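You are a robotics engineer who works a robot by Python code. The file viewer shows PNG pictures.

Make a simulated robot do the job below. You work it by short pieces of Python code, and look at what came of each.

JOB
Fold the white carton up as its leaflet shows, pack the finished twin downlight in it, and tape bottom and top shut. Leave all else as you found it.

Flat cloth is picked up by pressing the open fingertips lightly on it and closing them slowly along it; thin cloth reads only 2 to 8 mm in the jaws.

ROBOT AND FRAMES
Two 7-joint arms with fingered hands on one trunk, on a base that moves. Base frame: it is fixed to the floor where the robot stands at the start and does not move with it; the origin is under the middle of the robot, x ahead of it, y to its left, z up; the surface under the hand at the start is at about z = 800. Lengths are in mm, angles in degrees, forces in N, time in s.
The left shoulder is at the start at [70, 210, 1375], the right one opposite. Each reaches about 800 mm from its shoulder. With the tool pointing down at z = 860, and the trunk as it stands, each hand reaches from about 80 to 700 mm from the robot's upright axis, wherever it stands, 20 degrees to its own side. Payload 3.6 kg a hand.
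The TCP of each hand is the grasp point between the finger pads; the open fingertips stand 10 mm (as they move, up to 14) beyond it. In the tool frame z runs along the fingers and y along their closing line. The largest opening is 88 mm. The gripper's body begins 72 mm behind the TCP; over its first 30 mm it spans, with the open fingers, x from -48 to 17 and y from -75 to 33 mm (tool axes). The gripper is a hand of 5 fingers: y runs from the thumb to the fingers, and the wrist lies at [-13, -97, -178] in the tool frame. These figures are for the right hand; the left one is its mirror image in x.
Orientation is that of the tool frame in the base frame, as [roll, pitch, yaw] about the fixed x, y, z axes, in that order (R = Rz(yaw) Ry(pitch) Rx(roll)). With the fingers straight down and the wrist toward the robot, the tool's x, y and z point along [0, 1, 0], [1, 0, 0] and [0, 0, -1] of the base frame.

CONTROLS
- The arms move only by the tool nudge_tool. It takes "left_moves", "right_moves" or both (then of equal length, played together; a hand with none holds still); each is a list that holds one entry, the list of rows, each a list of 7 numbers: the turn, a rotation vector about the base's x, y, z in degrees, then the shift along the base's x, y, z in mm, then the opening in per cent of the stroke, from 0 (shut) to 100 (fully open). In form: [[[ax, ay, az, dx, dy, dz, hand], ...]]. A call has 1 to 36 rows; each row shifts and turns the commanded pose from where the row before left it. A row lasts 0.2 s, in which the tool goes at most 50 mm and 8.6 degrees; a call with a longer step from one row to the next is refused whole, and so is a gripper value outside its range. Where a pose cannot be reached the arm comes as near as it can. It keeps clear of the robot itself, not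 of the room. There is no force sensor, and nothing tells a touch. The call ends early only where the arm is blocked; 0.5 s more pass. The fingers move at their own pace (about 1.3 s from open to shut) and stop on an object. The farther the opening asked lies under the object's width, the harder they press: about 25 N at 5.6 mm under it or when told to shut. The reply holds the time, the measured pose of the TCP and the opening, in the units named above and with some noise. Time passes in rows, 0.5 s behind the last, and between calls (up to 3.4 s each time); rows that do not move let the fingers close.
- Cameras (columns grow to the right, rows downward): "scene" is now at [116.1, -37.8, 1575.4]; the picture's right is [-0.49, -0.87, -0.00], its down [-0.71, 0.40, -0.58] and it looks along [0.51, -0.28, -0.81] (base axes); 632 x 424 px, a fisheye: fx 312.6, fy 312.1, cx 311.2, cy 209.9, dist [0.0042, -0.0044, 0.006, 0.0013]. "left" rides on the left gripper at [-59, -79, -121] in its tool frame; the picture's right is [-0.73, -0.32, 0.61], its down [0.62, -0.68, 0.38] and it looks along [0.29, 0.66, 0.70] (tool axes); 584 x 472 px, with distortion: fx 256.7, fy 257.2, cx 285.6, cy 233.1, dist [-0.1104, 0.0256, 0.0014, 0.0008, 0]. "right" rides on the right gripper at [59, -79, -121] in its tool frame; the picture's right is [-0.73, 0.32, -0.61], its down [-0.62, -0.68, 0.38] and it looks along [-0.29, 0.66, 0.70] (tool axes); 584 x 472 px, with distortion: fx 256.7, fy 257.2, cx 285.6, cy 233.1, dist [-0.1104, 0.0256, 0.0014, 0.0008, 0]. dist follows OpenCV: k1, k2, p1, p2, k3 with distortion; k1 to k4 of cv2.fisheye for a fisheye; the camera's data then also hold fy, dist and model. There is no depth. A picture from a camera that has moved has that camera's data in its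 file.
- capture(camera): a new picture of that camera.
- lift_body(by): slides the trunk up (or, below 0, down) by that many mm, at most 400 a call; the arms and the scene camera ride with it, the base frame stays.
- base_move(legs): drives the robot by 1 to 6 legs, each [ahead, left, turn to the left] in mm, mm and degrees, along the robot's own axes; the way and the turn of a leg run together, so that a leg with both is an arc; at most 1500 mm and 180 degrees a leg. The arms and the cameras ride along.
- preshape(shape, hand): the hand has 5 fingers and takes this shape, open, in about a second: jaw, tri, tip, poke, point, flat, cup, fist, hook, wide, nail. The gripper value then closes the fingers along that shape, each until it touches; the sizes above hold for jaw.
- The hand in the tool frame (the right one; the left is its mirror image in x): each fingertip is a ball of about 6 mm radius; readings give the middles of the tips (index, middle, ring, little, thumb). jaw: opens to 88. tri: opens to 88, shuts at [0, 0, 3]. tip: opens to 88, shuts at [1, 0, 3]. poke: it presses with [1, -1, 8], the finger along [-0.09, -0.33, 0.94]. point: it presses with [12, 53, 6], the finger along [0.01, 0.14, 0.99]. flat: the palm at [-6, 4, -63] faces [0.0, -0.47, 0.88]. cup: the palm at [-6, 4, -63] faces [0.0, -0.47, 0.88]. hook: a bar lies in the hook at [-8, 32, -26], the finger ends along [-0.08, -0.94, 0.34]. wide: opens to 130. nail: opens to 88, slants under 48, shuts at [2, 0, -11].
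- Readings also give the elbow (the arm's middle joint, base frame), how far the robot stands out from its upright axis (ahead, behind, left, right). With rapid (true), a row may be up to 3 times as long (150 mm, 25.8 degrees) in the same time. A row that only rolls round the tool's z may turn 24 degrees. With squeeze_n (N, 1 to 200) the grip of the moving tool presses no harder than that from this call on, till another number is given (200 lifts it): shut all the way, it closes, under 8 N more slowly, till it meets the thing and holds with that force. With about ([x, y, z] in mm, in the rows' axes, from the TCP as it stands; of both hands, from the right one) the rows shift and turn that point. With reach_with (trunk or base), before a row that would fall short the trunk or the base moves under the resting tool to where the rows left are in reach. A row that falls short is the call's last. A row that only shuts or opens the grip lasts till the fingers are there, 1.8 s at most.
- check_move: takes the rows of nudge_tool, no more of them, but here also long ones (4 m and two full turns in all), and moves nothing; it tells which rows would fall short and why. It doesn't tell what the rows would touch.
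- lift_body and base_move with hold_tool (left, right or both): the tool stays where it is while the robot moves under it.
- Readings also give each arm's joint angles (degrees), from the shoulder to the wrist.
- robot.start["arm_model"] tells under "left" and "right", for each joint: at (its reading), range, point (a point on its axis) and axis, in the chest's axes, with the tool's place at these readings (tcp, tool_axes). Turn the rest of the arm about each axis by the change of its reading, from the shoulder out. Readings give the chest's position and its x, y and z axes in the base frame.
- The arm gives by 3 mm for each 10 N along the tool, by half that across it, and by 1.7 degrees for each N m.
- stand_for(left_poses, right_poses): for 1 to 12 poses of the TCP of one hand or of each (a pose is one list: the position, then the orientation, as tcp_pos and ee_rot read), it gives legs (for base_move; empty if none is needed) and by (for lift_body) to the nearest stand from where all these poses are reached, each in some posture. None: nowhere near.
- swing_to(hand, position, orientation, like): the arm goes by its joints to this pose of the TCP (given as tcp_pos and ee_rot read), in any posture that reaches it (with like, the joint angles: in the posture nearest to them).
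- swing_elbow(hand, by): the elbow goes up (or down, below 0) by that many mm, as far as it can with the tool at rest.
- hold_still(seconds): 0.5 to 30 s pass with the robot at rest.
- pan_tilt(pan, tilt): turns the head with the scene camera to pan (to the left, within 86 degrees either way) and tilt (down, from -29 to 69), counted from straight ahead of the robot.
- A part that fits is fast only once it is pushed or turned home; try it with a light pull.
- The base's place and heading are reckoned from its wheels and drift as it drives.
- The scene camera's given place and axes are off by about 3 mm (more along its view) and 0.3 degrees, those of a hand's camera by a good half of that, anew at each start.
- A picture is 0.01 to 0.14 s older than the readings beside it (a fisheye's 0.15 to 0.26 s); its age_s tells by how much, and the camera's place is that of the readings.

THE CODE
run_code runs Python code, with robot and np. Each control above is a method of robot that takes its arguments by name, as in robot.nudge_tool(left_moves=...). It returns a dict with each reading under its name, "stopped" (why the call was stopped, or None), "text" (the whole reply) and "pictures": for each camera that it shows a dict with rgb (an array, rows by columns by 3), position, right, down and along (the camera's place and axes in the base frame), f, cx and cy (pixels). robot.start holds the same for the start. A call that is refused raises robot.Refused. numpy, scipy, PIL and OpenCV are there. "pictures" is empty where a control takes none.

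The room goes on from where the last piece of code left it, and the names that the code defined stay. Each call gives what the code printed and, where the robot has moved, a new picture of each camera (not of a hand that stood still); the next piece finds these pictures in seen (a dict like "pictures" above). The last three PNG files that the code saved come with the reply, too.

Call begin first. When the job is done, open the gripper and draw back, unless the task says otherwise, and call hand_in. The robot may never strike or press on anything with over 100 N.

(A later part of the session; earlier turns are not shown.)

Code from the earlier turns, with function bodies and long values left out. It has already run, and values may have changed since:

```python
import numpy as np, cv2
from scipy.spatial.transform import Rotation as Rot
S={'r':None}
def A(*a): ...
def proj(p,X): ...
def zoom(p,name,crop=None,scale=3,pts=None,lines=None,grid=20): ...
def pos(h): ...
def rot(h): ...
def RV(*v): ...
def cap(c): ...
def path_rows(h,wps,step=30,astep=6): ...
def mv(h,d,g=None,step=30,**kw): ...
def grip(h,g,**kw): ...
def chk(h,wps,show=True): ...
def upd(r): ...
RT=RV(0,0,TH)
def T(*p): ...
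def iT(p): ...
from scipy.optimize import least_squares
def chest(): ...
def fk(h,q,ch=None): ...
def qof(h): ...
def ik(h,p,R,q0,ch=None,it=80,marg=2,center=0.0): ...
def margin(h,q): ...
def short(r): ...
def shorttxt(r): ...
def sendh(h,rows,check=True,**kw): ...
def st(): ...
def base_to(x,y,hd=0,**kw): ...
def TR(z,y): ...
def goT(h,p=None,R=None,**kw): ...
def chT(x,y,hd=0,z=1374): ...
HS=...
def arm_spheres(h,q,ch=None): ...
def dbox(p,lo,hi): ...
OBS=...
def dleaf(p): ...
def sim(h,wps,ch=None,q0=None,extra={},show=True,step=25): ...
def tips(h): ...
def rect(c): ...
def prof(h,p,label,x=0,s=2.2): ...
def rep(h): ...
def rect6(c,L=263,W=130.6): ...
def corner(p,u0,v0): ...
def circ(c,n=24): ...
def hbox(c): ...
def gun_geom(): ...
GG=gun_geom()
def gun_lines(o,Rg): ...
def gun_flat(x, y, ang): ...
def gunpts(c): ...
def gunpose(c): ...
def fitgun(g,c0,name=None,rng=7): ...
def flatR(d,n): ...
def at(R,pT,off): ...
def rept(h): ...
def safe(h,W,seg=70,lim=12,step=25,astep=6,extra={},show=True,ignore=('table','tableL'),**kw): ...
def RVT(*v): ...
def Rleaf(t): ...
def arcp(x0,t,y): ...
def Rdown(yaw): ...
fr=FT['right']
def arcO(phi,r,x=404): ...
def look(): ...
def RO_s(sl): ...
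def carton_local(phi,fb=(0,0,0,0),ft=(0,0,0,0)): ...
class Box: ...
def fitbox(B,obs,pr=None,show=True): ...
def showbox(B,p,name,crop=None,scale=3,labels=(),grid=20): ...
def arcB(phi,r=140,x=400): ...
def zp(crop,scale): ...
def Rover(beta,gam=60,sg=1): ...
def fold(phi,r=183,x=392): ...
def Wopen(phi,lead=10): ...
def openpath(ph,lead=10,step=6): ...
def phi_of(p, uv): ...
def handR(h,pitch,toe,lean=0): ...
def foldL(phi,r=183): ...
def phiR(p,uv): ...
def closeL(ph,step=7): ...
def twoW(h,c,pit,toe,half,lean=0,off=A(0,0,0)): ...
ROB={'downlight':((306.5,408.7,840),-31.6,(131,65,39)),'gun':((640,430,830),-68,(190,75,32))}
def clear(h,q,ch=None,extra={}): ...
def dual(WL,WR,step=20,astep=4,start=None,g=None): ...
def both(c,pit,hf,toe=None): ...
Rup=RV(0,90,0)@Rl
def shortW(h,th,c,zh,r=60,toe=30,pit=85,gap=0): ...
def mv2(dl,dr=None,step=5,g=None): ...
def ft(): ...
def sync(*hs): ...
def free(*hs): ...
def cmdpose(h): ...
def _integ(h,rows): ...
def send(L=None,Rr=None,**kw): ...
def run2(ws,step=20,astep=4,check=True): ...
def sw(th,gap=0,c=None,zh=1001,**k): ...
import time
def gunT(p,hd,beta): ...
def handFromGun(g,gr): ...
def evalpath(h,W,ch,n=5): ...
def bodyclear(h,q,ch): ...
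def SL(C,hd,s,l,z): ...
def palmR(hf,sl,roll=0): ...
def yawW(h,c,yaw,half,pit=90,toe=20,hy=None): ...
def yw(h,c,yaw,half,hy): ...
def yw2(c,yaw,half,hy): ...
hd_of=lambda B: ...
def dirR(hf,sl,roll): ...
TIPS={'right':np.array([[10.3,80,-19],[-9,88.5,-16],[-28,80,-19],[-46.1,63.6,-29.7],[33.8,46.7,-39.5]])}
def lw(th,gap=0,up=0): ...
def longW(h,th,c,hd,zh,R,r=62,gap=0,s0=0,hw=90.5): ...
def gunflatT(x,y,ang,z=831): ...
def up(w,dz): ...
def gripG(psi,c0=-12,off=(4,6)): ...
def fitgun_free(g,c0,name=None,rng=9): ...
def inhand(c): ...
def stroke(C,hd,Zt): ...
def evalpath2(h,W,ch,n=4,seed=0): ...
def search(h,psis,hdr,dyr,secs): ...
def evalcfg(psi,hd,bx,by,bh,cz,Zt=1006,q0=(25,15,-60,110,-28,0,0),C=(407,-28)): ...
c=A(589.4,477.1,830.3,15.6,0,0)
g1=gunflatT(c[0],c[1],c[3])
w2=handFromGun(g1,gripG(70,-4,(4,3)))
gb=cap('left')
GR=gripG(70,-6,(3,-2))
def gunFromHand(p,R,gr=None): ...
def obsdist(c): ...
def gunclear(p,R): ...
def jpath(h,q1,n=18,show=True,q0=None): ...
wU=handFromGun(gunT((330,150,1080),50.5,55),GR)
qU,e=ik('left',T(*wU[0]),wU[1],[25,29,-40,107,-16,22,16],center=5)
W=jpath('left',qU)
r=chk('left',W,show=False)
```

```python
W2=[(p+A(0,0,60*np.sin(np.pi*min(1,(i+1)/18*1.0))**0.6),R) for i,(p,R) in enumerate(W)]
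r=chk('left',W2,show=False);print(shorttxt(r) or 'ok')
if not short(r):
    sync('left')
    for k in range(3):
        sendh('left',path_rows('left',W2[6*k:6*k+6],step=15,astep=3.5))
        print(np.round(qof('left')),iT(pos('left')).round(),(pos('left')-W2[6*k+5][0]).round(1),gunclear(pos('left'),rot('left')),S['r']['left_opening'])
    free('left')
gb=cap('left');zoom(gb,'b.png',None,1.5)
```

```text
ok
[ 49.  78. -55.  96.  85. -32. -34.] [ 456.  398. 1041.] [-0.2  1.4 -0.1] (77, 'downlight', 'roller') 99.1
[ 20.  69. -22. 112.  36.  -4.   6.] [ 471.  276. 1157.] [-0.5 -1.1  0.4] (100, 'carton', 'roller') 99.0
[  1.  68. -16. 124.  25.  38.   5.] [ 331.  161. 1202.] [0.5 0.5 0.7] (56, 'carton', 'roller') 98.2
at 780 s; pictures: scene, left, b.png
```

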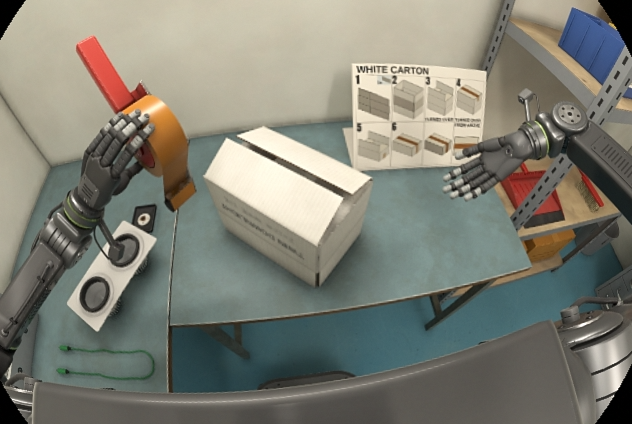

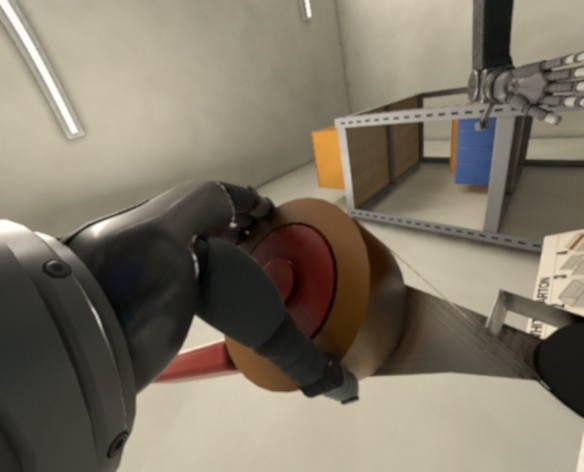

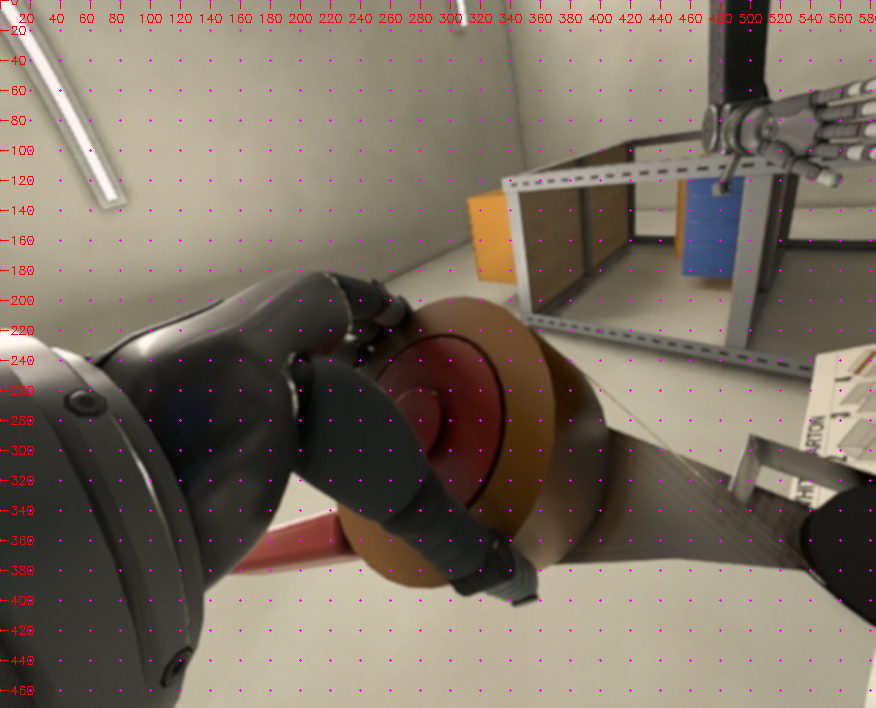

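```python
C=A(407,-28);HD=50.5
def gunW(s,l,z,beta,gr=None): return handFromGun(gunT(SL(C,HD,s,l,z),HD,beta),gr or GR)
Wp=[gunW(-60,170,1100,60),gunW(-200,60,1090,75),gunW(-215,0,1040,80)]
res=sim('left',Wp)
for w in Wp: print(gunclear(T(*w[0]),w[1]))
r=chk('left',[(T(*w[0]),w[1]) for w in Wp],show=False);print(shorttxt(r) or 'ok')
```

```text
[ 232   36 1222] q [ 12  58 -36 142  32  20 -23] err 24.7 m 2 elb [  12  451 1092] clr (175, 'carton', 'cam')
[ 208 -166 1207] q [  4   0 -49 137  39 -34 -83] err 25.6 m 2 elb [ -5 177 957] clr (101, 'tableL', 'upper')
[ 238 -224 1154] q [ 12   0 -55 120  43 -22 -91] err 0.0 m 11 elb [ 32 175 964] clr (65, 'carton', 'cam')
(62, 'carton', 'roller')
(40, 'carton', 'roller')
(42, 'carton', 'roller')
left hand would fall short: row 1, 2 (row 1: joint 4 at its end (1 is at the shoulder); short by 39.0 mm and 1.0 degrees; another posture of the arm reaches the last pose; with reach_with the robot looks for a place from which the rows are in reach)
at 780 s; pictures: scene
```

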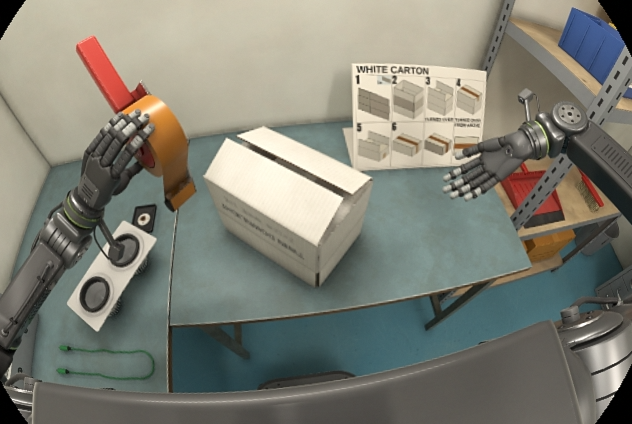

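```python
Wp=[gunW(70,130,1110,60),gunW(20,0,1110,68),gunW(-150,0,1105,86),gunW(-185,0,1060,88)]
res=sim('left',Wp)
for w in Wp: print(gunclear(T(*w[0]),w[1]))
r=chk('left',[(T(*w[0]),w[1]) for w in Wp],show=False);print(shorttxt(r) or 'ok')
if not short(r):
    sync('left');sendh('left',path_rows('left',[(T(*w[0]),w[1]) for w in Wp[:2]],step=15,astep=3))
    p=cap('scene');gb=cap('left');pr_=cap('right')
    def gl(gr=None):
        o,Rg=gunFromHand(pos('left'),rot('left'),gr);return gun_lines(T(*o),RT@Rg)
    zoom(p,'a.png',(160,0,400,220),4,lines=gl(),pts=[T(*t) for t in tips('left')]);zoom(gb,'b.png',None,1.7,lines=gl());zoom(pr_,'c.png',(60,150,340,400),4,lines=gl());st()
```

```text
[ 345  111 1232] q [ 20  62 -27 126  18  25   8] err 0.0 m 18 elb [  30  463 1121] clr (164, 'carton', 'cam')
[ 403  -23 1230] q [ 46  39 -52 113   4  12   7] err 0.0 m 20 elb [ 146  377 1099] clr (70, 'carton', 'cam')
[ 272 -182 1214] q [ 52  20 -72 127  -8 -22  -7] err 0.0 m 17 elb [ 193  278 1085] clr (65, 'carton', 'cam')
[ 247 -212 1167] q [ 44  15 -75 123 -16 -21 -11] err 0.0 m 18 elb [ 170  251 1048] clr (48, 'carton', 'cam')
(40, 'carton', 'roller')
(30, 'carton', 'roller')
(25, 'carton', 'roller')
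(13, 'carton', 'roller')
ok
left T [ 403.2  -24.8 1230.4] z [ 0.77 -0.64  0.  ] y [-0.48 -0.57  0.67] open 98.2 wide q [ 46  40 -52 114   4  12   8] elbT [ 144.  379. 1101.]
right T [ 296.6 -298.2 1157.6] z [0.04 0.98 0.17] y [ 0.01  0.17 -0.99] open 0.0 flat q [ 12  89 -18 104 151 -72  92] elbT [ -16. -530. 1252.]
baseT [-114.14   -9.92] hd 0.3 chest z 1260.8 t 784.0
at 784 s; pictures: scene, left, a.png, b.png, c.png
```

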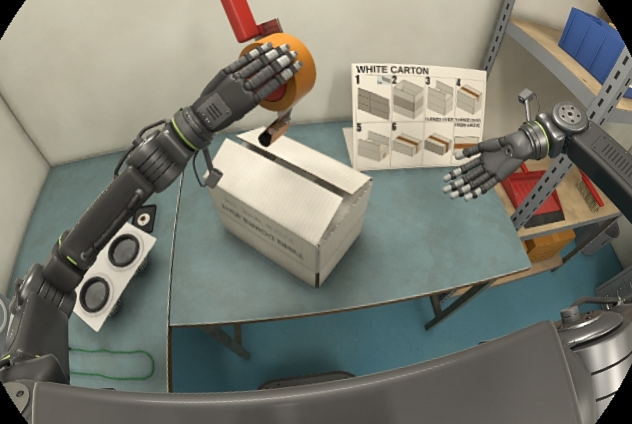

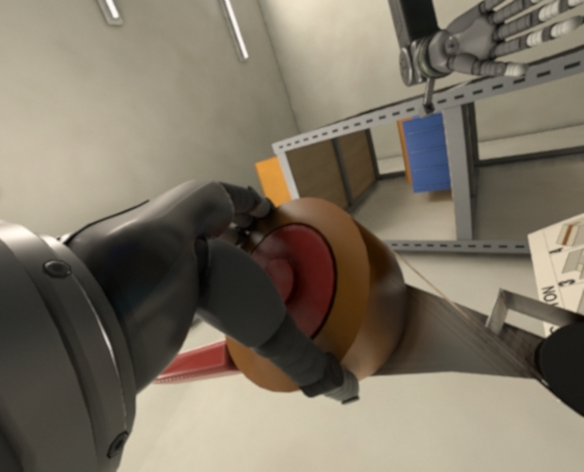

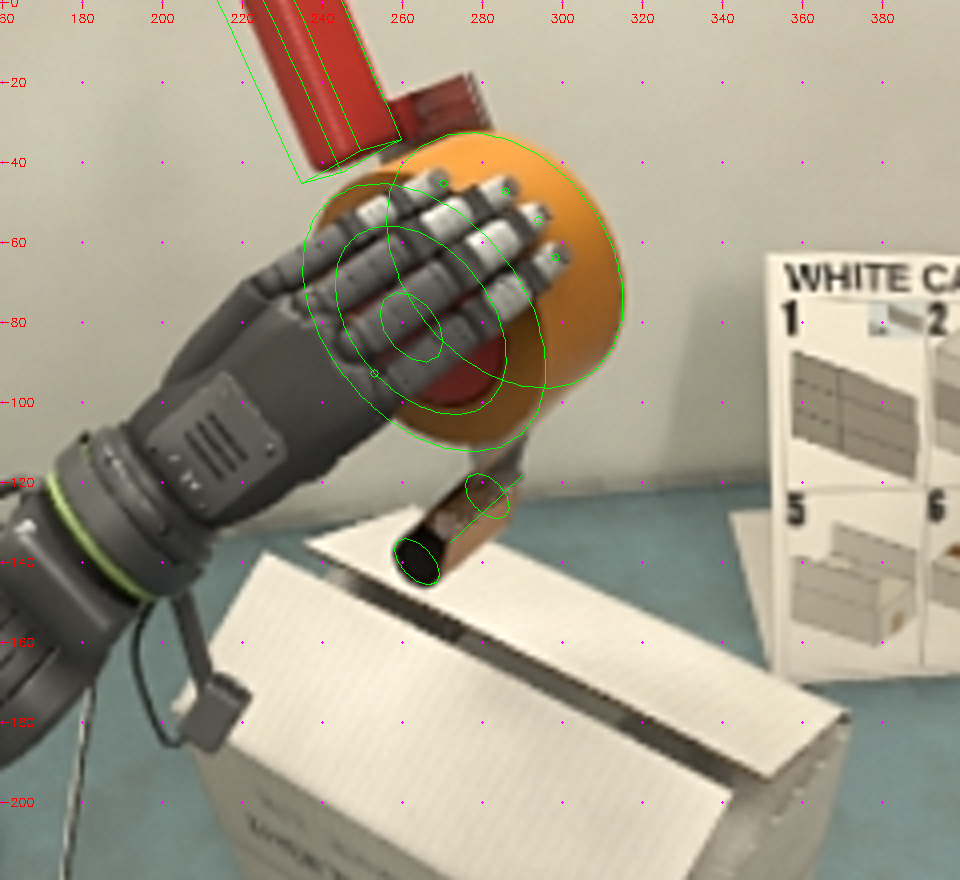

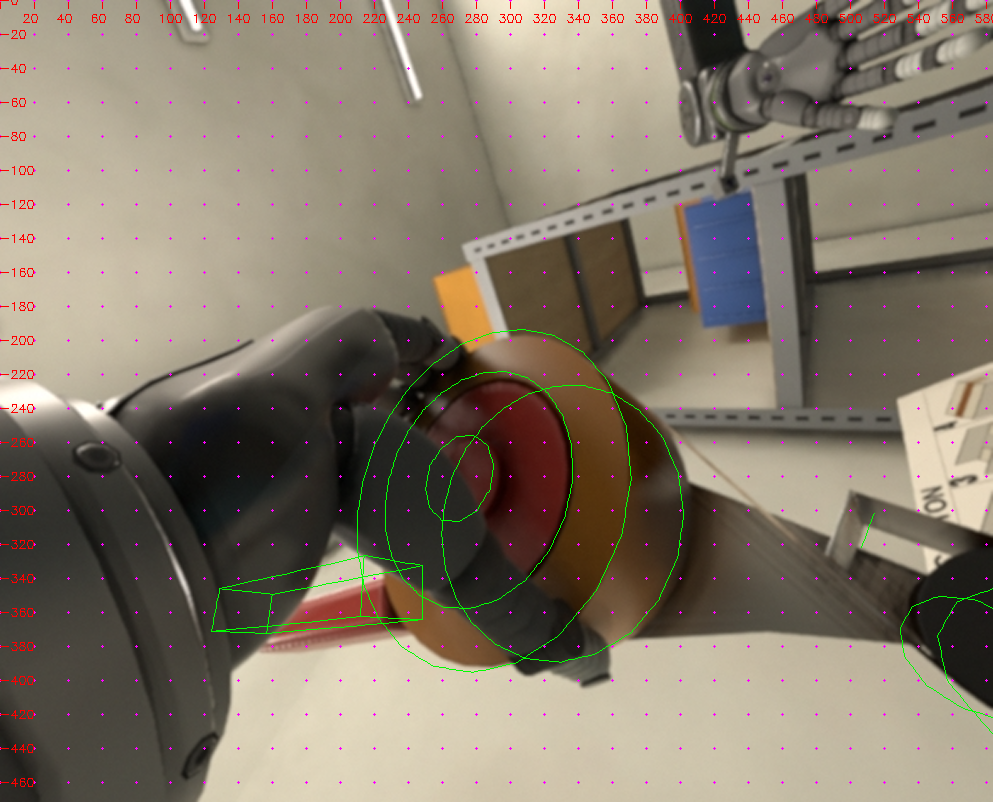

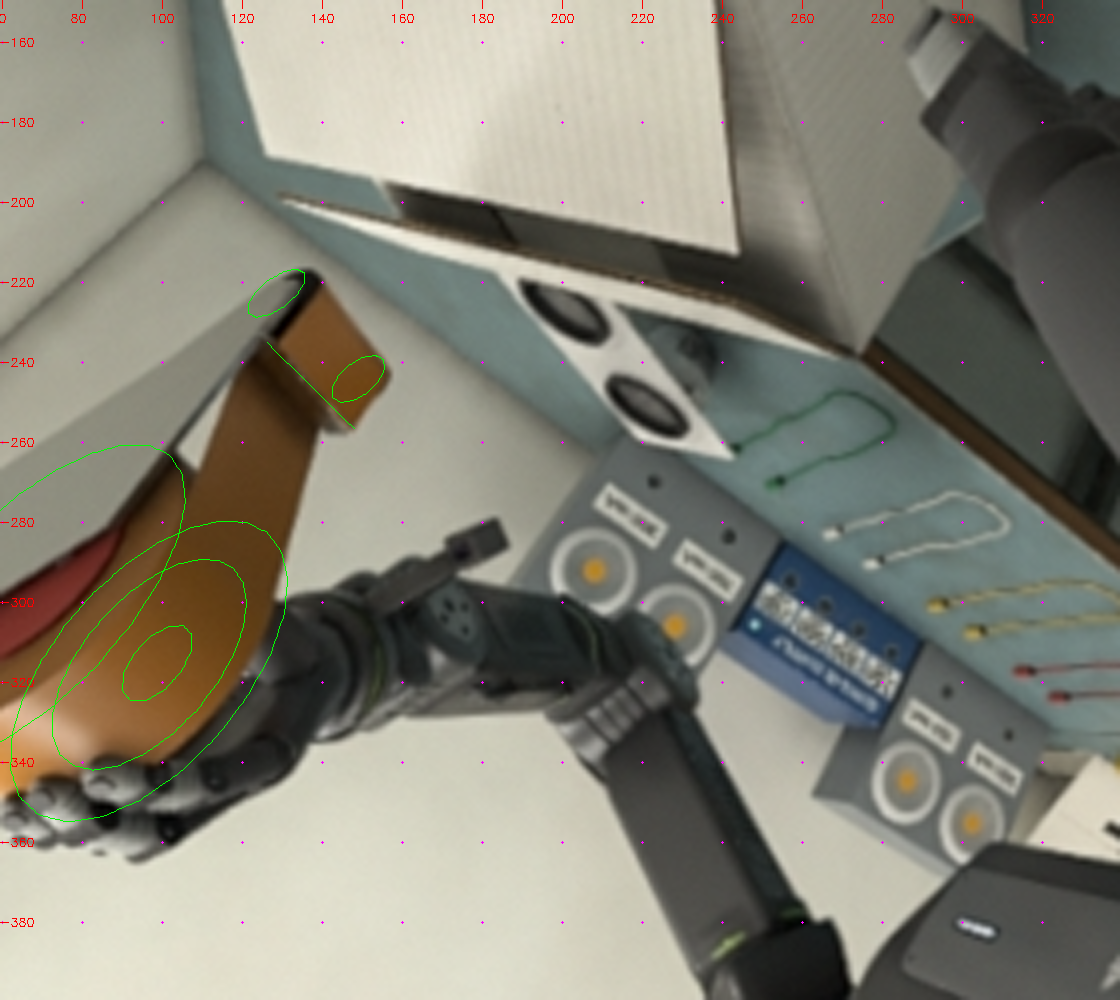

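```python
Gm=np.array([g[0] for g in GG]);print(np.round(Gm[::6],1))
def circ(a,b,c,r,t): t=np.radians(np.atleast_1d(t));return np.stack([a+r*np.cos(t),b+r*np.sin(t),0*t+c],1)
zoom(gb,'a.png',(200,180,420,400),5,grid=20);zoom(gb,'b.png',(440,260,584,440),6,grid=20)
```

```text
[[160.7  59.6 -24. ]
 [106.7 113.6 -24. ]
 [ 52.7  59.6 -24. ]
 [106.7   5.6 -24. ]
 [160.7  59.6  24. ]
 [106.7 113.6  24. ]
 [ 52.7  59.6  24. ]
 [106.7   5.6  24. ]
 [144.7  59.6 -24. ]
 [106.7  97.6 -24. ]
 [ 68.7  59.6 -24. ]
 [106.7  21.6 -24. ]
 [120.7  59.6 -27.5]
 [ 92.7  59.6 -27.5]
 [ 12.    0.  -25. ]
 [-12.    0.  -25. ]
 [ 12.    0.   25. ]
 [-12.    0.   25. ]
 [293.   24.  -16. ]
 [165.   46.   16. ]
 [ 11.   26.  -25. ]]
at 784 s; pictures: a.png, b.png
```

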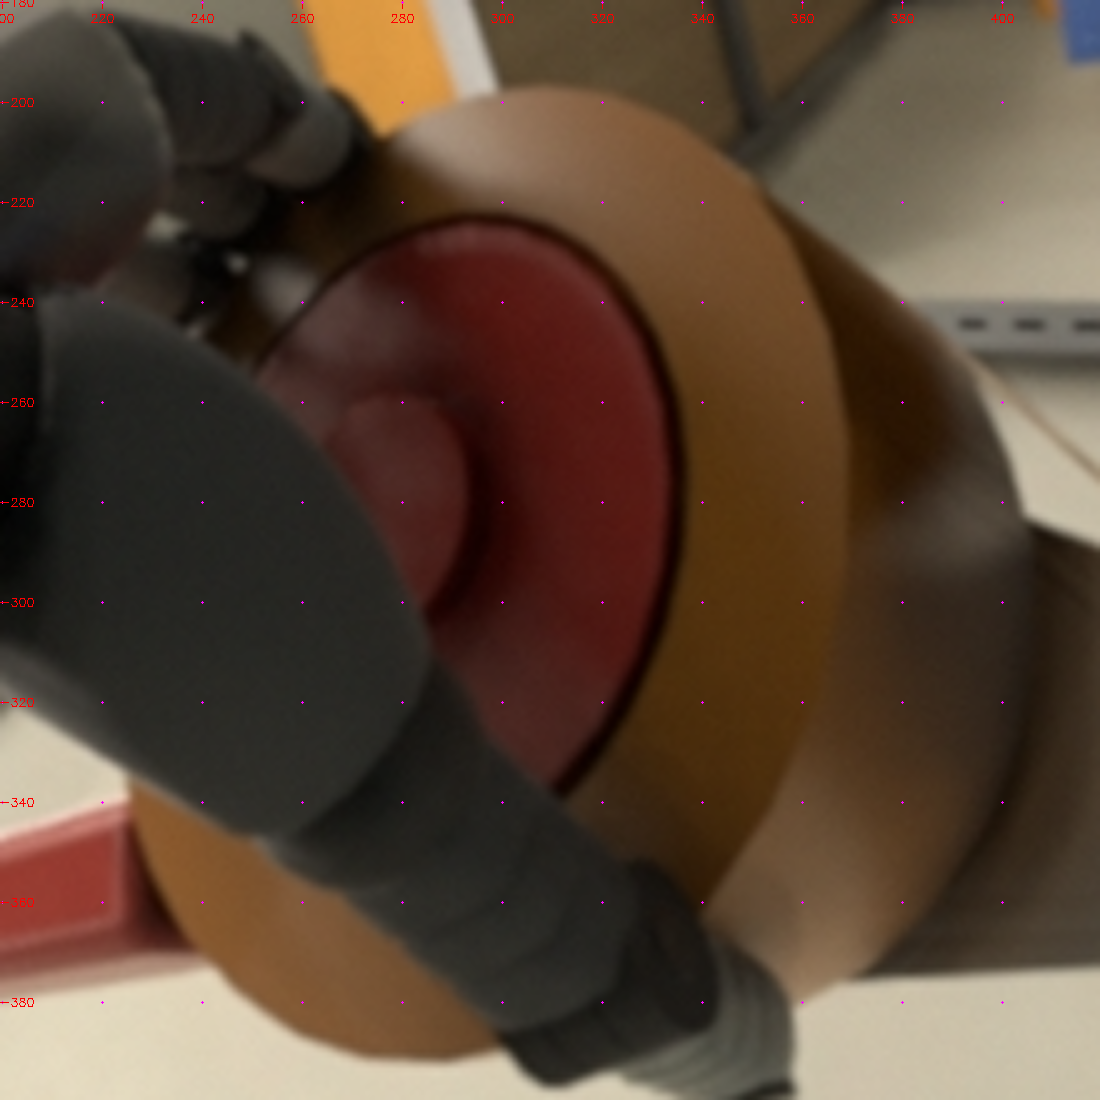

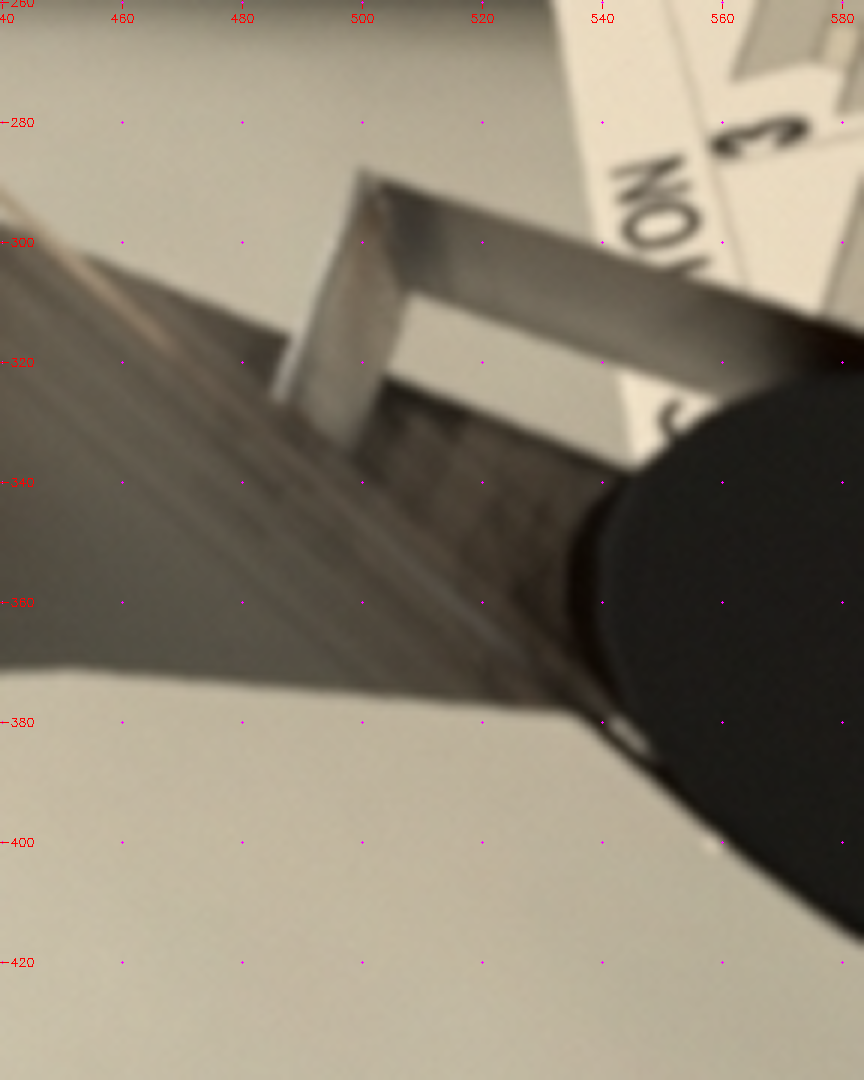

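```python
tt=np.arange(0,360,1.)
CUR={'near':circ(106.7,59.6,-24,54,tt),'hub':circ(106.7,59.6,-24,38,tt),'far':circ(106.7,59.6,24,54,tt),'rn':circ(0,0,-25,12,tt),'rf':circ(0,0,25,12,tt),
     'hl':np.linspace((160,25,-15),(300,25,-15),200),'hr':np.linspace((160,45,15),(300,45,15),200),'blade':np.array([[11,26,-25.]]*2)}
def cdist(uv,cv):
    a=cv[:-1];b=cv[1:];d=b-a;out=[]
    for u in uv:
        t=np.clip(((u-a)*d).sum(1)/np.maximum((d*d).sum(1),1e-9),0,1);e=u-(a+t[:,None]*d);i=np.argmin((e*e).sum(1))
        sg=np.sign(d[i,0]*e[i,1]-d[i,1]*e[i,0]) or 1;out.append(sg*np.linalg.norm(e[i]))
    return np.array(out)
def grstep(gr,d): 
    M=RV(d[3:6]);cen=A(106.7,59.6,0);return (cen+M@(gr[0]-cen)+d[:3],M@gr[1])
def fitgrip(gr,obs,hp,prior=(.02,.02,.02,.02,.02,.02)):
    def res(d):
        o,Rg=gunFromHand(*hp,grstep(gr,d));r=[d*np.array(prior)]
        for p,D,off,w in obs:
            for k,uv in D.items():
                X=(o+CUR[k]@Rg.T)@RT.T;r.append(w*cdist(np.array(uv,float)-off,proj(p,X)))
        return np.concatenate(r)
    so=least_squares(res,np.zeros(6),loss='soft_l1',f_scale=1.);print('d',so.x.round(1),'rms',np.sqrt(np.mean(so.fun[6:]**2)).round(2));return grstep(gr,so.x)
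DL={'near':[(290,199.5),(308,196.7),(330,200.5),(350,214.5),(365,243),(369.5,275),(365,315),(352,346),(226,341),(232,358),(245,375),(265,388),(286,391.5)],
'hub':[(252,250),(270,230),(294,222),(315,228),(330,246),(336.5,275),(333,305),(321,329)],'far':[(396,255),(404,282),(406,305),(401,337),(389,358),(372,373)],
'rn':[(540,358),(543,341),(556,329),(572,321.5),(546,380),(560,399),(580,414.5)],'rf':[(534,357),(537,344)]}
DH={'near':[(237.5,58),(262,106.5),(275,110),(288,106),(294.5,95)],'far':[(270,33.5),(285,32.5),(300,40),(311,55),(315.5,73),(312,89)],'rn':[(258,138),(263,133.5),(269.5,141),(266,146)],'hl':[(220.5,0),(237,40)],'hr':[(245,0),(259,33)]}
hp=(pos('left'),rot('left'))
G1=fitgrip(GR,[(gb,DL,A(0,0),1)],hp)
G2=fitgrip(GR,[(gb,DL,A(0,0),1),(p,DH,A(-1,-1.5),1.5)],hp)
for g_ in(GR,G1,G2):
    o,Rg=gunFromHand(*hp,g_);print(o.round(1),Rg[:,2].round(3),Rg[:,0].round(3))
zoom(p,'a.png',(160,0,400,220),4,lines=gl(G2),pts=[T(*t) for t in tips('left')]);zoom(gb,'b.png',None,1.7,lines=gl(G2));zoom(pr_,'c.png',(60,150,340,400),4,lines=gl(G2))
```

```text
d [-0.4 -1.4 -7.7  0.6  4.9  2.2] rms 1.12
d [-0.4 -1.1 -6.8  0.1  4.6  2.3] rms 2.21
[ 420.3  -14.  1110.1] [ 0.77 -0.64  0.  ] [0.24 0.28 0.93]
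[ 415.7  -17.9 1110.3] [ 0.74 -0.67 -0.07] [0.33 0.26 0.91]
[ 415.1  -17.3 1110.2] [ 0.74 -0.67 -0.07] [0.32 0.26 0.91]
at 784 s; pictures: a.png, b.png, c.png
```

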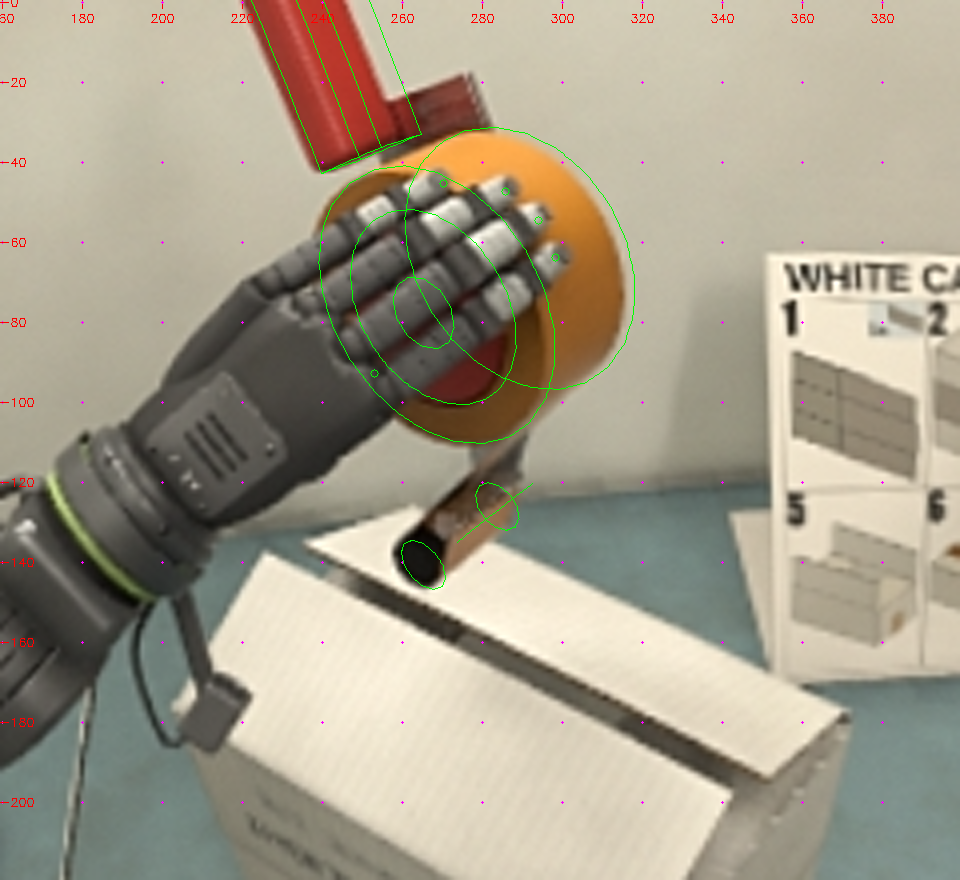

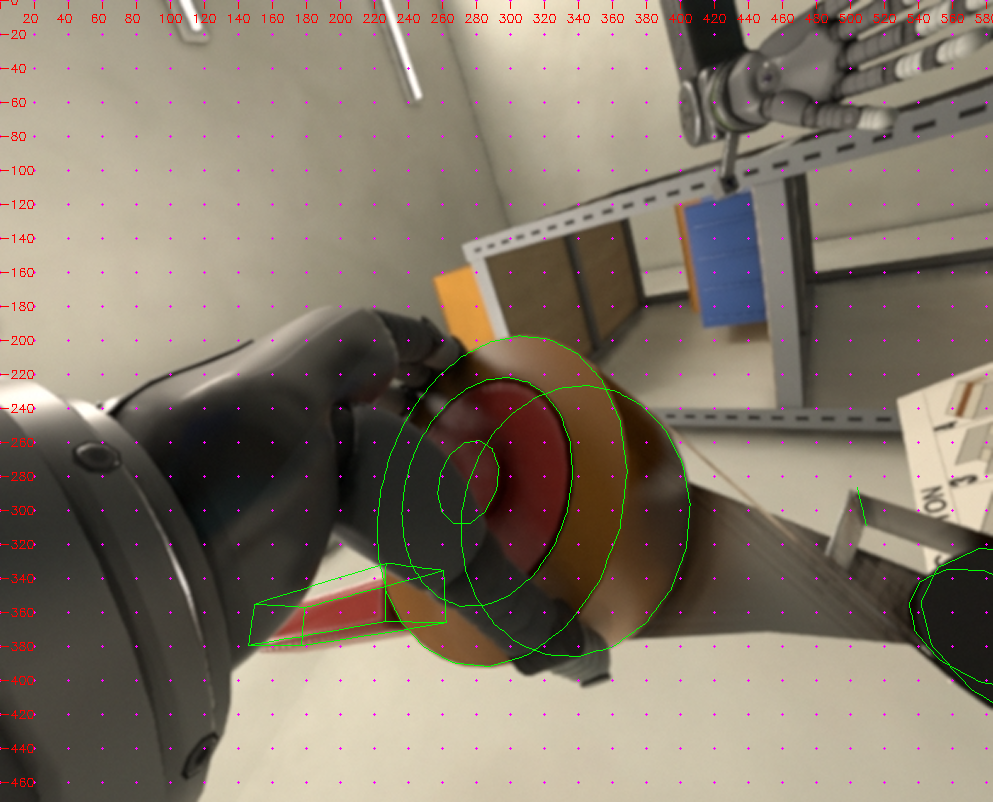

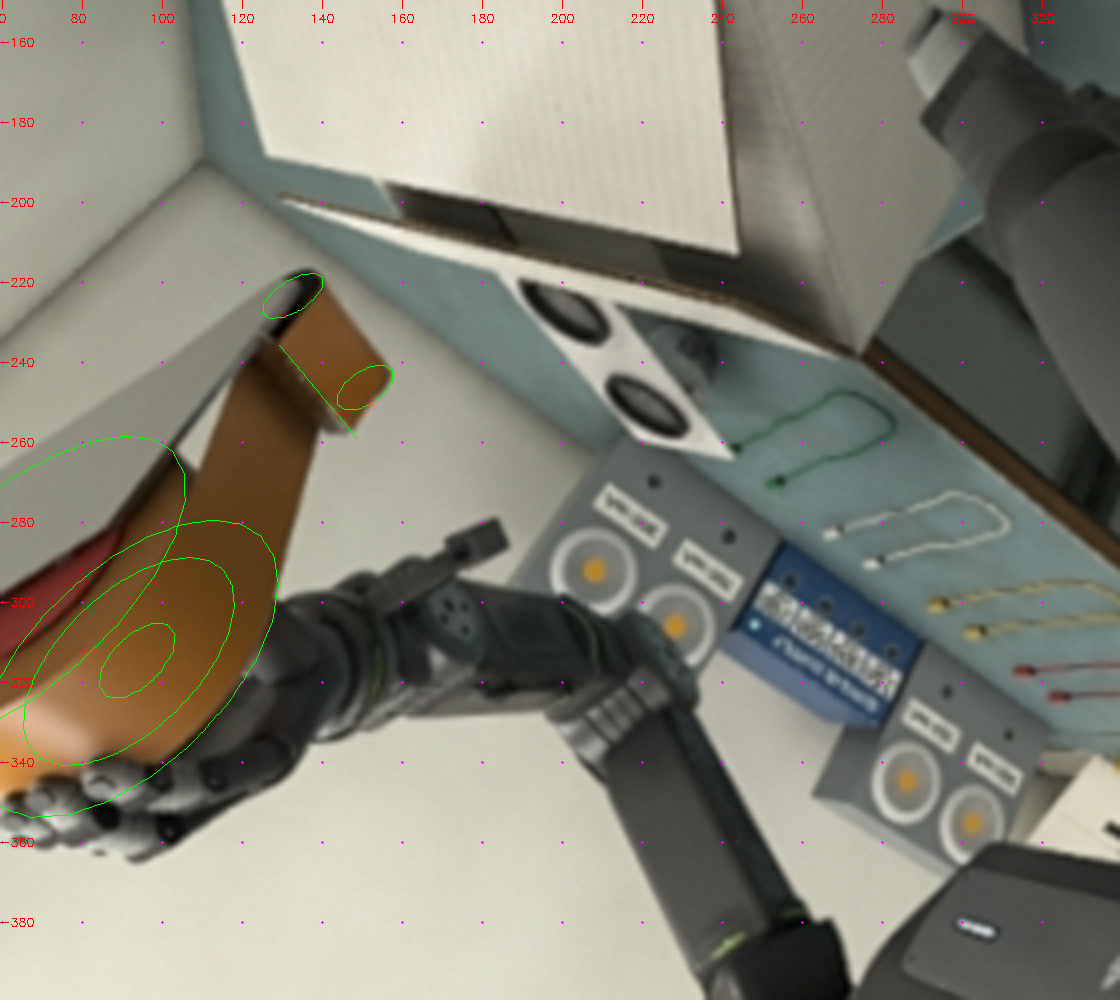

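```python
GR=(G2[0]+A(0,0,1.3),G2[1])
def gunspheres(g):
    o,Rg=g;return [(o+Rg@np.array(v,float),r) for v,r in(((0,0,-12),19),((0,0,12),19),((50,25,10),32),((106.7,59.6,0),62),((175,30,10),28),((215,35,0),22),((250,35,0),22),((283,35,0),22))]
def pairclear(S1,S2):
    a=np.array([s[0] for s in S1]);ra=np.array([s[1] for s in S1]);b=np.array([s[0] for s in S2]);rb=np.array([s[1] for s in S2])
    return (np.linalg.norm(a[:,None]-b[None],axis=2)-ra[:,None]-rb[None]).min()
def armT(h,q,ch): return [(iT(c),r) for c,r,n in arm_spheres(h,q,ch)]
def holdpose(opt,hf,sl,s0,Zt=1006,C=C,hd=HD):
    if opt=='A': R=palmR(hf,sl,180);return at(R,SL(C,hd,s0,0,Zt+6),fr),R
    if opt=='P': R=palmR(hf,sl,0);return at(R,SL(C,hd,s0,8,Zt+6),fr),R
    R=RV(0,0,hf)@TR([0,0,-1],[1,0,0]);return SL(C,hd,s0,0,Zt+9),R
def evalhold(w,ch,obst,n=6,seed=0):
    best=None;rs=np.random.RandomState(seed)
    for i in range(n):
        q0=A(50,30,-60,75,100,-50,60)+rs.randn(7)*A(25,25,35,10,25,10,70)
        q,e=ik('right',T(*w[0]),w[1],q0,ch,it=30,marg=6)
        if e>1: continue
        cl=pairclear(armT('right',q,ch),obst);sc=min(cl,margin('right',q)*5)
        if best is None or sc>best[0]: best=(sc,cl,margin('right',q),q)
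    return best
RES=[];t0=time.time();rs=np.random.RandomState(3)
while time.time()-t0<50:
    bx=rs.uniform(-150,-40);by=rs.uniform(-330,0);bh=rs.uniform(-5,35);cz=rs.uniform(1180,1300);ch=chT(bx,by,bh,cz)
    gs=stroke(C,HD,1006);q=A(25,15,-60,110,-28,0,0);qs=[];e=0
    for g_ in gs:
        w=handFromGun(g_,GR);q,er=ik('left',T(*w[0]),w[1],q,ch,it=30,center=8);qs.append(q);e=max(e,er)
        if e>1: break
    if e>1: continue
    m=min(margin('left',q) for q in qs);bc=min(bodyclear('left',q,ch) for q in qs)
    if m<8 or bc<20: continue
    obst=gunspheres(gs[0])+gunspheres(gs[1])+gunspheres(gunT(SL(C,HD,-70,0,1018),HD,85))+armT('left',qs[0],ch)+armT('left',qs[1],ch)
    for opt,hf,sl,s0 in(('A',95,28,60),('A',110,28,40),('B',100,0,85),('P',115,15,50)):
        b=evalhold(holdpose(opt,hf,sl,s0),ch,obst,n=5,seed=rs.randint(99))
        if b: RES.append((round(min(b[0],m*4)),opt,hf,round(bx),round(by),round(bh),round(cz),'mL',round(m),round(bc),'cl',round(b[1]),'mR',round(b[2]),np.round(b[3]).astype(int).tolist()))
print(len(RES))
for r in sorted(RES)[::-1][:14]: print(r)
```

```text
179
(59, 'P', 115, -62, -58, 9, 1255, 'mL', 17, 51, 'cl', 59, 'mR', 18, [80, 36, -98, 74, 139, -63, -88])
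(54, 'P', 115, -74, -103, 10, 1260, 'mL', 13, 62, 'cl', 59, 'mR', 18, [78, 29, -94, 67, 136, -63, -85])
(52, 'P', 115, -52, -100, 21, 1194, 'mL', 13, 79, 'cl', 52, 'mR', 21, [81, 53, -89, 92, 131, -60, -71])
(52, 'P', 115, -66, -100, 17, 1190, 'mL', 13, 86, 'cl', 58, 'mR', 19, [84, 46, -93, 84, 135, -62, -75])
(49, 'P', 115, -55, -107, 13, 1261, 'mL', 14, 51, 'cl', 59, 'mR', 10, [59, 34, -65, 77, 111, -71, -72])
(45, 'P', 115, -41, -111, 5, 1291, 'mL', 11, 28, 'cl', 59, 'mR', 12, [63, 22, -74, 68, 113, -69, -78])
(45, 'P', 115, -49, -45, 15, 1248, 'mL', 20, 44, 'cl', 45, 'mR', 17, [71, 50, -84, 86, 128, -64, -80])
(43, 'P', 115, -68, -66, 19, 1262, 'mL', 11, 52, 'cl', 56, 'mR', 19, [72, 51, -88, 82, 131, -62, -83])
(43, 'A', 110, -41, -111, 5, 1291, 'mL', 11, 28, 'cl', 43, 'mR', 14, [50, 25, -62, 71, 143, -67, 86])
(43, 'A', 110, -43, -39, 10, 1203, 'mL', 11, 53, 'cl', 43, 'mR', 13, [49, 45, -52, 89, 147, -68, 97])
(43, 'A', 110, -49, -45, 15, 1248, 'mL', 20, 44, 'cl', 43, 'mR', 10, [46, 52, -58, 88, 154, -65, 85])
(43, 'A', 110, -52, -100, 21, 1194, 'mL', 13, 79, 'cl', 43, 'mR', 20, [40, 51, -42, 96, 144, -60, 101])
(43, 'A', 110, -55, -107, 13, 1261, 'mL', 14, 51, 'cl', 43, 'mR', 13, [42, 34, -46, 81, 136, -68, 95])
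(43, 'A', 110, -57, -32, 14, 1231, 'mL', 20, 54, 'cl', 43, 'mR', 17, [78, 56, -102, 87, 2, 64, -113])
at 784 s; pictures: none, as the robot has not moved
```

```python
free()
mv('left',A(0,0,15),step=8)
base_to(-65,-55,9);st()
ch=chest()
wH=holdpose('P',115,15,50)
wV=(SL(C,HD,-5,-150,1075),wH[1]);wV=(at(wV[1],wV[0],fr),wV[1])
qH,e=ik('right',T(*wH[0]),wH[1],[80,36,-98,74,139,-63,-88],marg=6);print(qH,e)
qV,e=ik('right',T(*wV[0]),wV[1],qH,marg=6);print(qV,e,wV[0])
W=jpath('right',qV)
obst=gunspheres(gunFromHand(pos('left'),rot('left')))+armT('left',qof('left'),ch)
q0=qof('right');print([round(pairclear(armT('right',q0+(qV-q0)*f,ch),obst)) for f in np.linspace(0,1,7)])
r=chk('right',W,show=False);print(shorttxt(r) or 'ok')
```

```text
left T [ 445.5   12.2 1245. ] z [ 0.86 -0.51  0.  ] y [-0.38 -0.64  0.67] open 97.8 wide q [ 48  41 -52 115   4  11   9] elbT [ 132.  370. 1108.]
right T [ 382.7 -274.  1157.2] z [-0.11  0.98  0.17] y [-0.02  0.17 -0.99] open 0.0 flat q [ 12  89 -18 104 151 -72  92] elbT [ 113. -553. 1252.]
baseT [-66.53 -61.74] hd 9.0 chest z 1259.4 t 787.3
[ 79.7   35.4  -98.    72.43 138.91 -63.02 -88.5 ] 8.194653554261654e-07
[  96.89   40.48 -119.79   56.69  158.    -75.   -106.54] 27.41497885986741 [ 546.93 -204.88 1038.6 ]
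[ 392 -271 1131] [ 27  81 -35  96 152 -73  59] arm (104, 'carton', 'hand') gun 
[ 401 -251 1097] [ 41  73 -52  88 153 -73  26] arm (79, 'carton', 'hand') gun 
[ 414 -221 1062] [ 55  65 -69  80 154 -74  -7] arm (65, 'carton', 'hand') gun 
[ 437 -196 1032] [ 69  57 -86  72 156 -74 -40] arm (60, 'carton', 'hand') gun 
[ 476 -187 1018] [  83   49 -103   65  157  -75  -73] arm (65, 'carton', 'hand') gun 
[ 536 -200 1036] [  97   40 -120   57  158  -75 -107] arm (95, 'carton', 'hand') gun 
[271, 271, 256, 228, 193, 173, 174]
ok
at 787 s; pictures: scene, right, left
```

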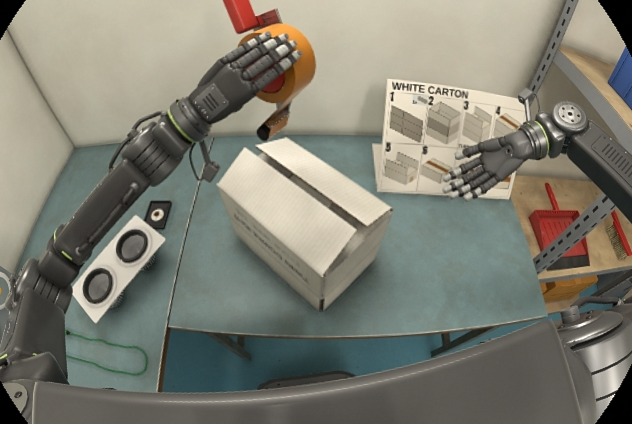

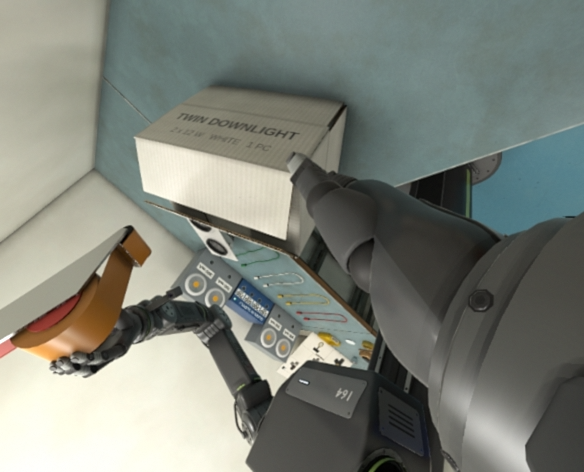

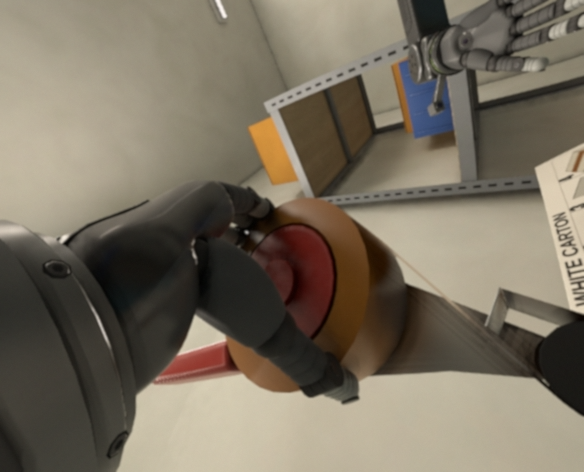

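```python
_HS0=list(HS)
def arm_spheres(h,q,ch=None):
    p,R,pts=fk(h,q,ch);out=[]
    for t in np.linspace(0,1,6): out.append((pts[1]*(1-t)+pts[3]*t,62,'upper'))
    for t in np.linspace(0,1,7)[1:]: out.append((pts[3]*(1-t)+pts[5]*t,48,'fore'))
    L=[(c,r,'cam' if r<=20 else 'hand') for c,r in _HS0]
    if S['r'][h+'_shape']=='flat': L+=[(t,9,'tip') for t in TIPS['right']]+[((-12,48,-38),24,'fing')]
    for c,r,n in L:
        c=np.array(c,float)
        if h=='left': c[0]*=-1
        out.append((p+R@c,r,n))
    return out
def rpose(s,l,z,hf,sl=15): R=palmR(hf,sl);return (at(R,SL(C,HD,s,l,z),fr),R)
wV=rpose(0,-140,1095,88)
qV,e=ik('right',T(*wV[0]),wV[1],[65,45,-85,85,120,-55,-60],marg=6);print(qV,e,wV[0])
W=jpath('right',qV);W=[(p+A(0,0,25*np.sin(np.pi*(i+1)/18)),R) for i,(p,R) in enumerate(W)]
q0=qof('right');print([round(pairclear(armT('right',q0+(qV-q0)*f,ch),obst)) for f in np.linspace(0,1,7)])
r=chk('right',W,show=False);print(shorttxt(r) or 'ok')
sim('right',[rpose(50,10,1075,112),rpose(50,10,1010,112),rpose(20,-62,1030,102),rpose(0,-62,1010,102)],q0=qV)
```

```text
[ 74.26  58.09 -75.96  82.76 126.47 -63.79 -66.43] 4.582772597413737e-05 [ 504.17 -198.63 1058.6 ]
[ 389 -270 1143] [ 23  84 -28 100 147 -71  66] arm (67, 'carton', 'tip') gun 
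[ 399 -261 1122] [ 33  79 -38  97 143 -70  39] arm (77, 'carton', 'tip') gun 
[ 413 -247 1099] [ 43  74 -47  93 139 -68  13] arm (85, 'carton', 'fing') gun 
[ 435 -230 1077] [ 54  68 -57  90 135 -67 -13] arm (78, 'carton', 'tip') gun 
[ 465 -213 1062] [ 64  63 -66  86 131 -65 -40] arm (64, 'carton', 'tip') gun 
[ 504 -199 1059] [ 74  58 -76  83 126 -64 -66] arm (50, 'carton', 'tip') gun 
[265, 253, 230, 201, 170, 140, 117]
ok
[ 454  -62 1039] q [ 75  40 -79  81 125 -69 -72] err 0.0 m 12 elb [ 306 -385 1198] clr (12, 'carton', 'fing')
[454 -62 974] q [ 69  37 -80  77 124 -66 -79] err 0.0 m 13 elb [ 302 -376 1170] clr (-53, 'carton', 'fing')
[ 477 -134  994] q [ 69  48 -78  80 126 -65 -76] err 0.0 m 16 elb [ 277 -426 1184] clr (-48, 'carton', 'fing')
[ 464 -149  974] q [ 66  51 -78  82 126 -63 -79] err 0.0 m 17 elb [ 265 -439 1178] clr (-45, 'carton', 'tip')
at 787 s; pictures: scene
```

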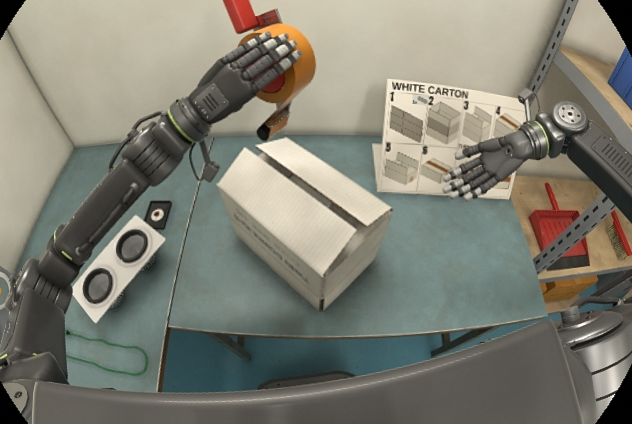

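```python
sync('right');sendh('right',path_rows('right',W,step=30,astep=7));free('right');print(qof('right'))
Wp=[gunW(20,0,1115,68),gunW(-150,0,1110,86),gunW(-195,0,1070,88),gunW(-195,0,985,88)]
res=sim('left',Wp)
obR=armT('right',qof('right'),chest())
for w,rr in zip(Wp,res): print(gunclear(T(*w[0]),w[1]),round(pairclear(gunspheres(gunFromHand(T(*w[0]),w[1])),obR)))
r=chk('left',[(T(*w[0]),w[1]) for w in Wp],show=False);print(shorttxt(r) or 'ok')
```

```text
[ 60.2  54.8 -54.1  84.2 114.7 -70.8 -60.4]
[ 400  -19 1234] q [ 44  39 -52 119   2  16   6] err 0.0 m 25 elb [ 128  364 1088] clr (66, 'carton', 'cam')
[ 269 -178 1218] q [ 51  21 -76 135 -11 -20  -9] err 0.0 m 9 elb [ 188  280 1076] clr (61, 'carton', 'cam')
[ 238 -216 1176] q [ 43  15 -82 132 -20 -21 -14] err 0.0 m 10 elb [ 169  243 1038] clr (50, 'carton', 'cam')
[ 238 -216 1091] q [ 26  18 -79 123 -31  -5 -17] err 0.0 m 14 elb [ 96 247 991] clr (32, 'carton', 'hand')
(35, 'carton', 'roller') 95
(30, 'carton', 'roller') 95
(26, 'carton', 'roller') 53
(22, 'carton', 'roller') 88
ok
at 796 s; pictures: scene, right
```

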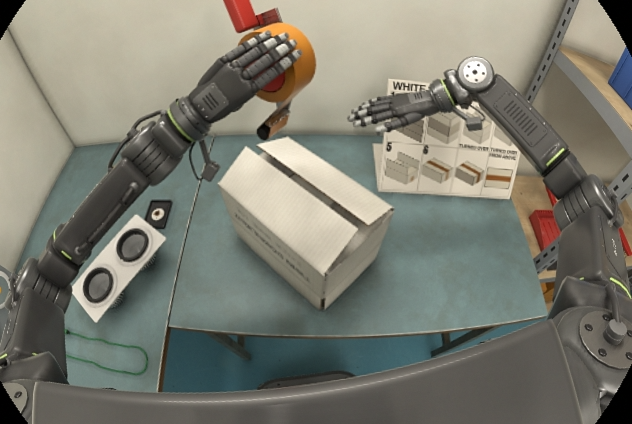

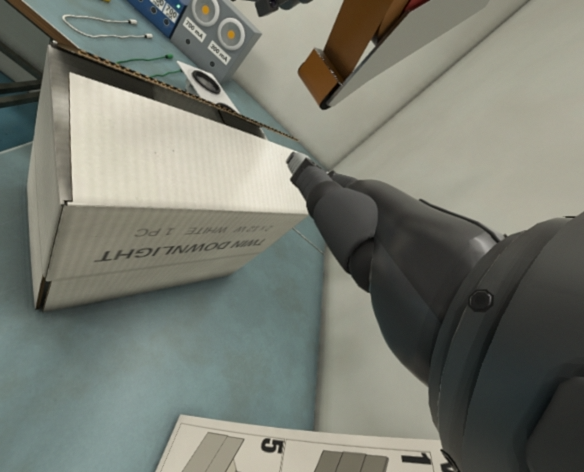

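```python
p=cap('scene');pr_=cap('right')
B4=Box((407,-28,947.5),RV(0,0,HD-90)@Rup,90,fb=(62,90,62,90))
labs=['b0e0','b0e1','b2e0','b2e1','b0h0','b0h1','b2h0','b2h1','t0e0','t2e1','t2h1','t0h0','t2e0','t0e1']
showbox(B4,p,'a.png',(200,120,410,320),5,labels=labs);showbox(B4,pr_,'b.png',(10,20,330,330),3.4,labels=labs);zoom(pr_,'c.png',(10,20,330,330),3.4)
```

```text
at 796 s; pictures: a.png, b.png, c.png
```

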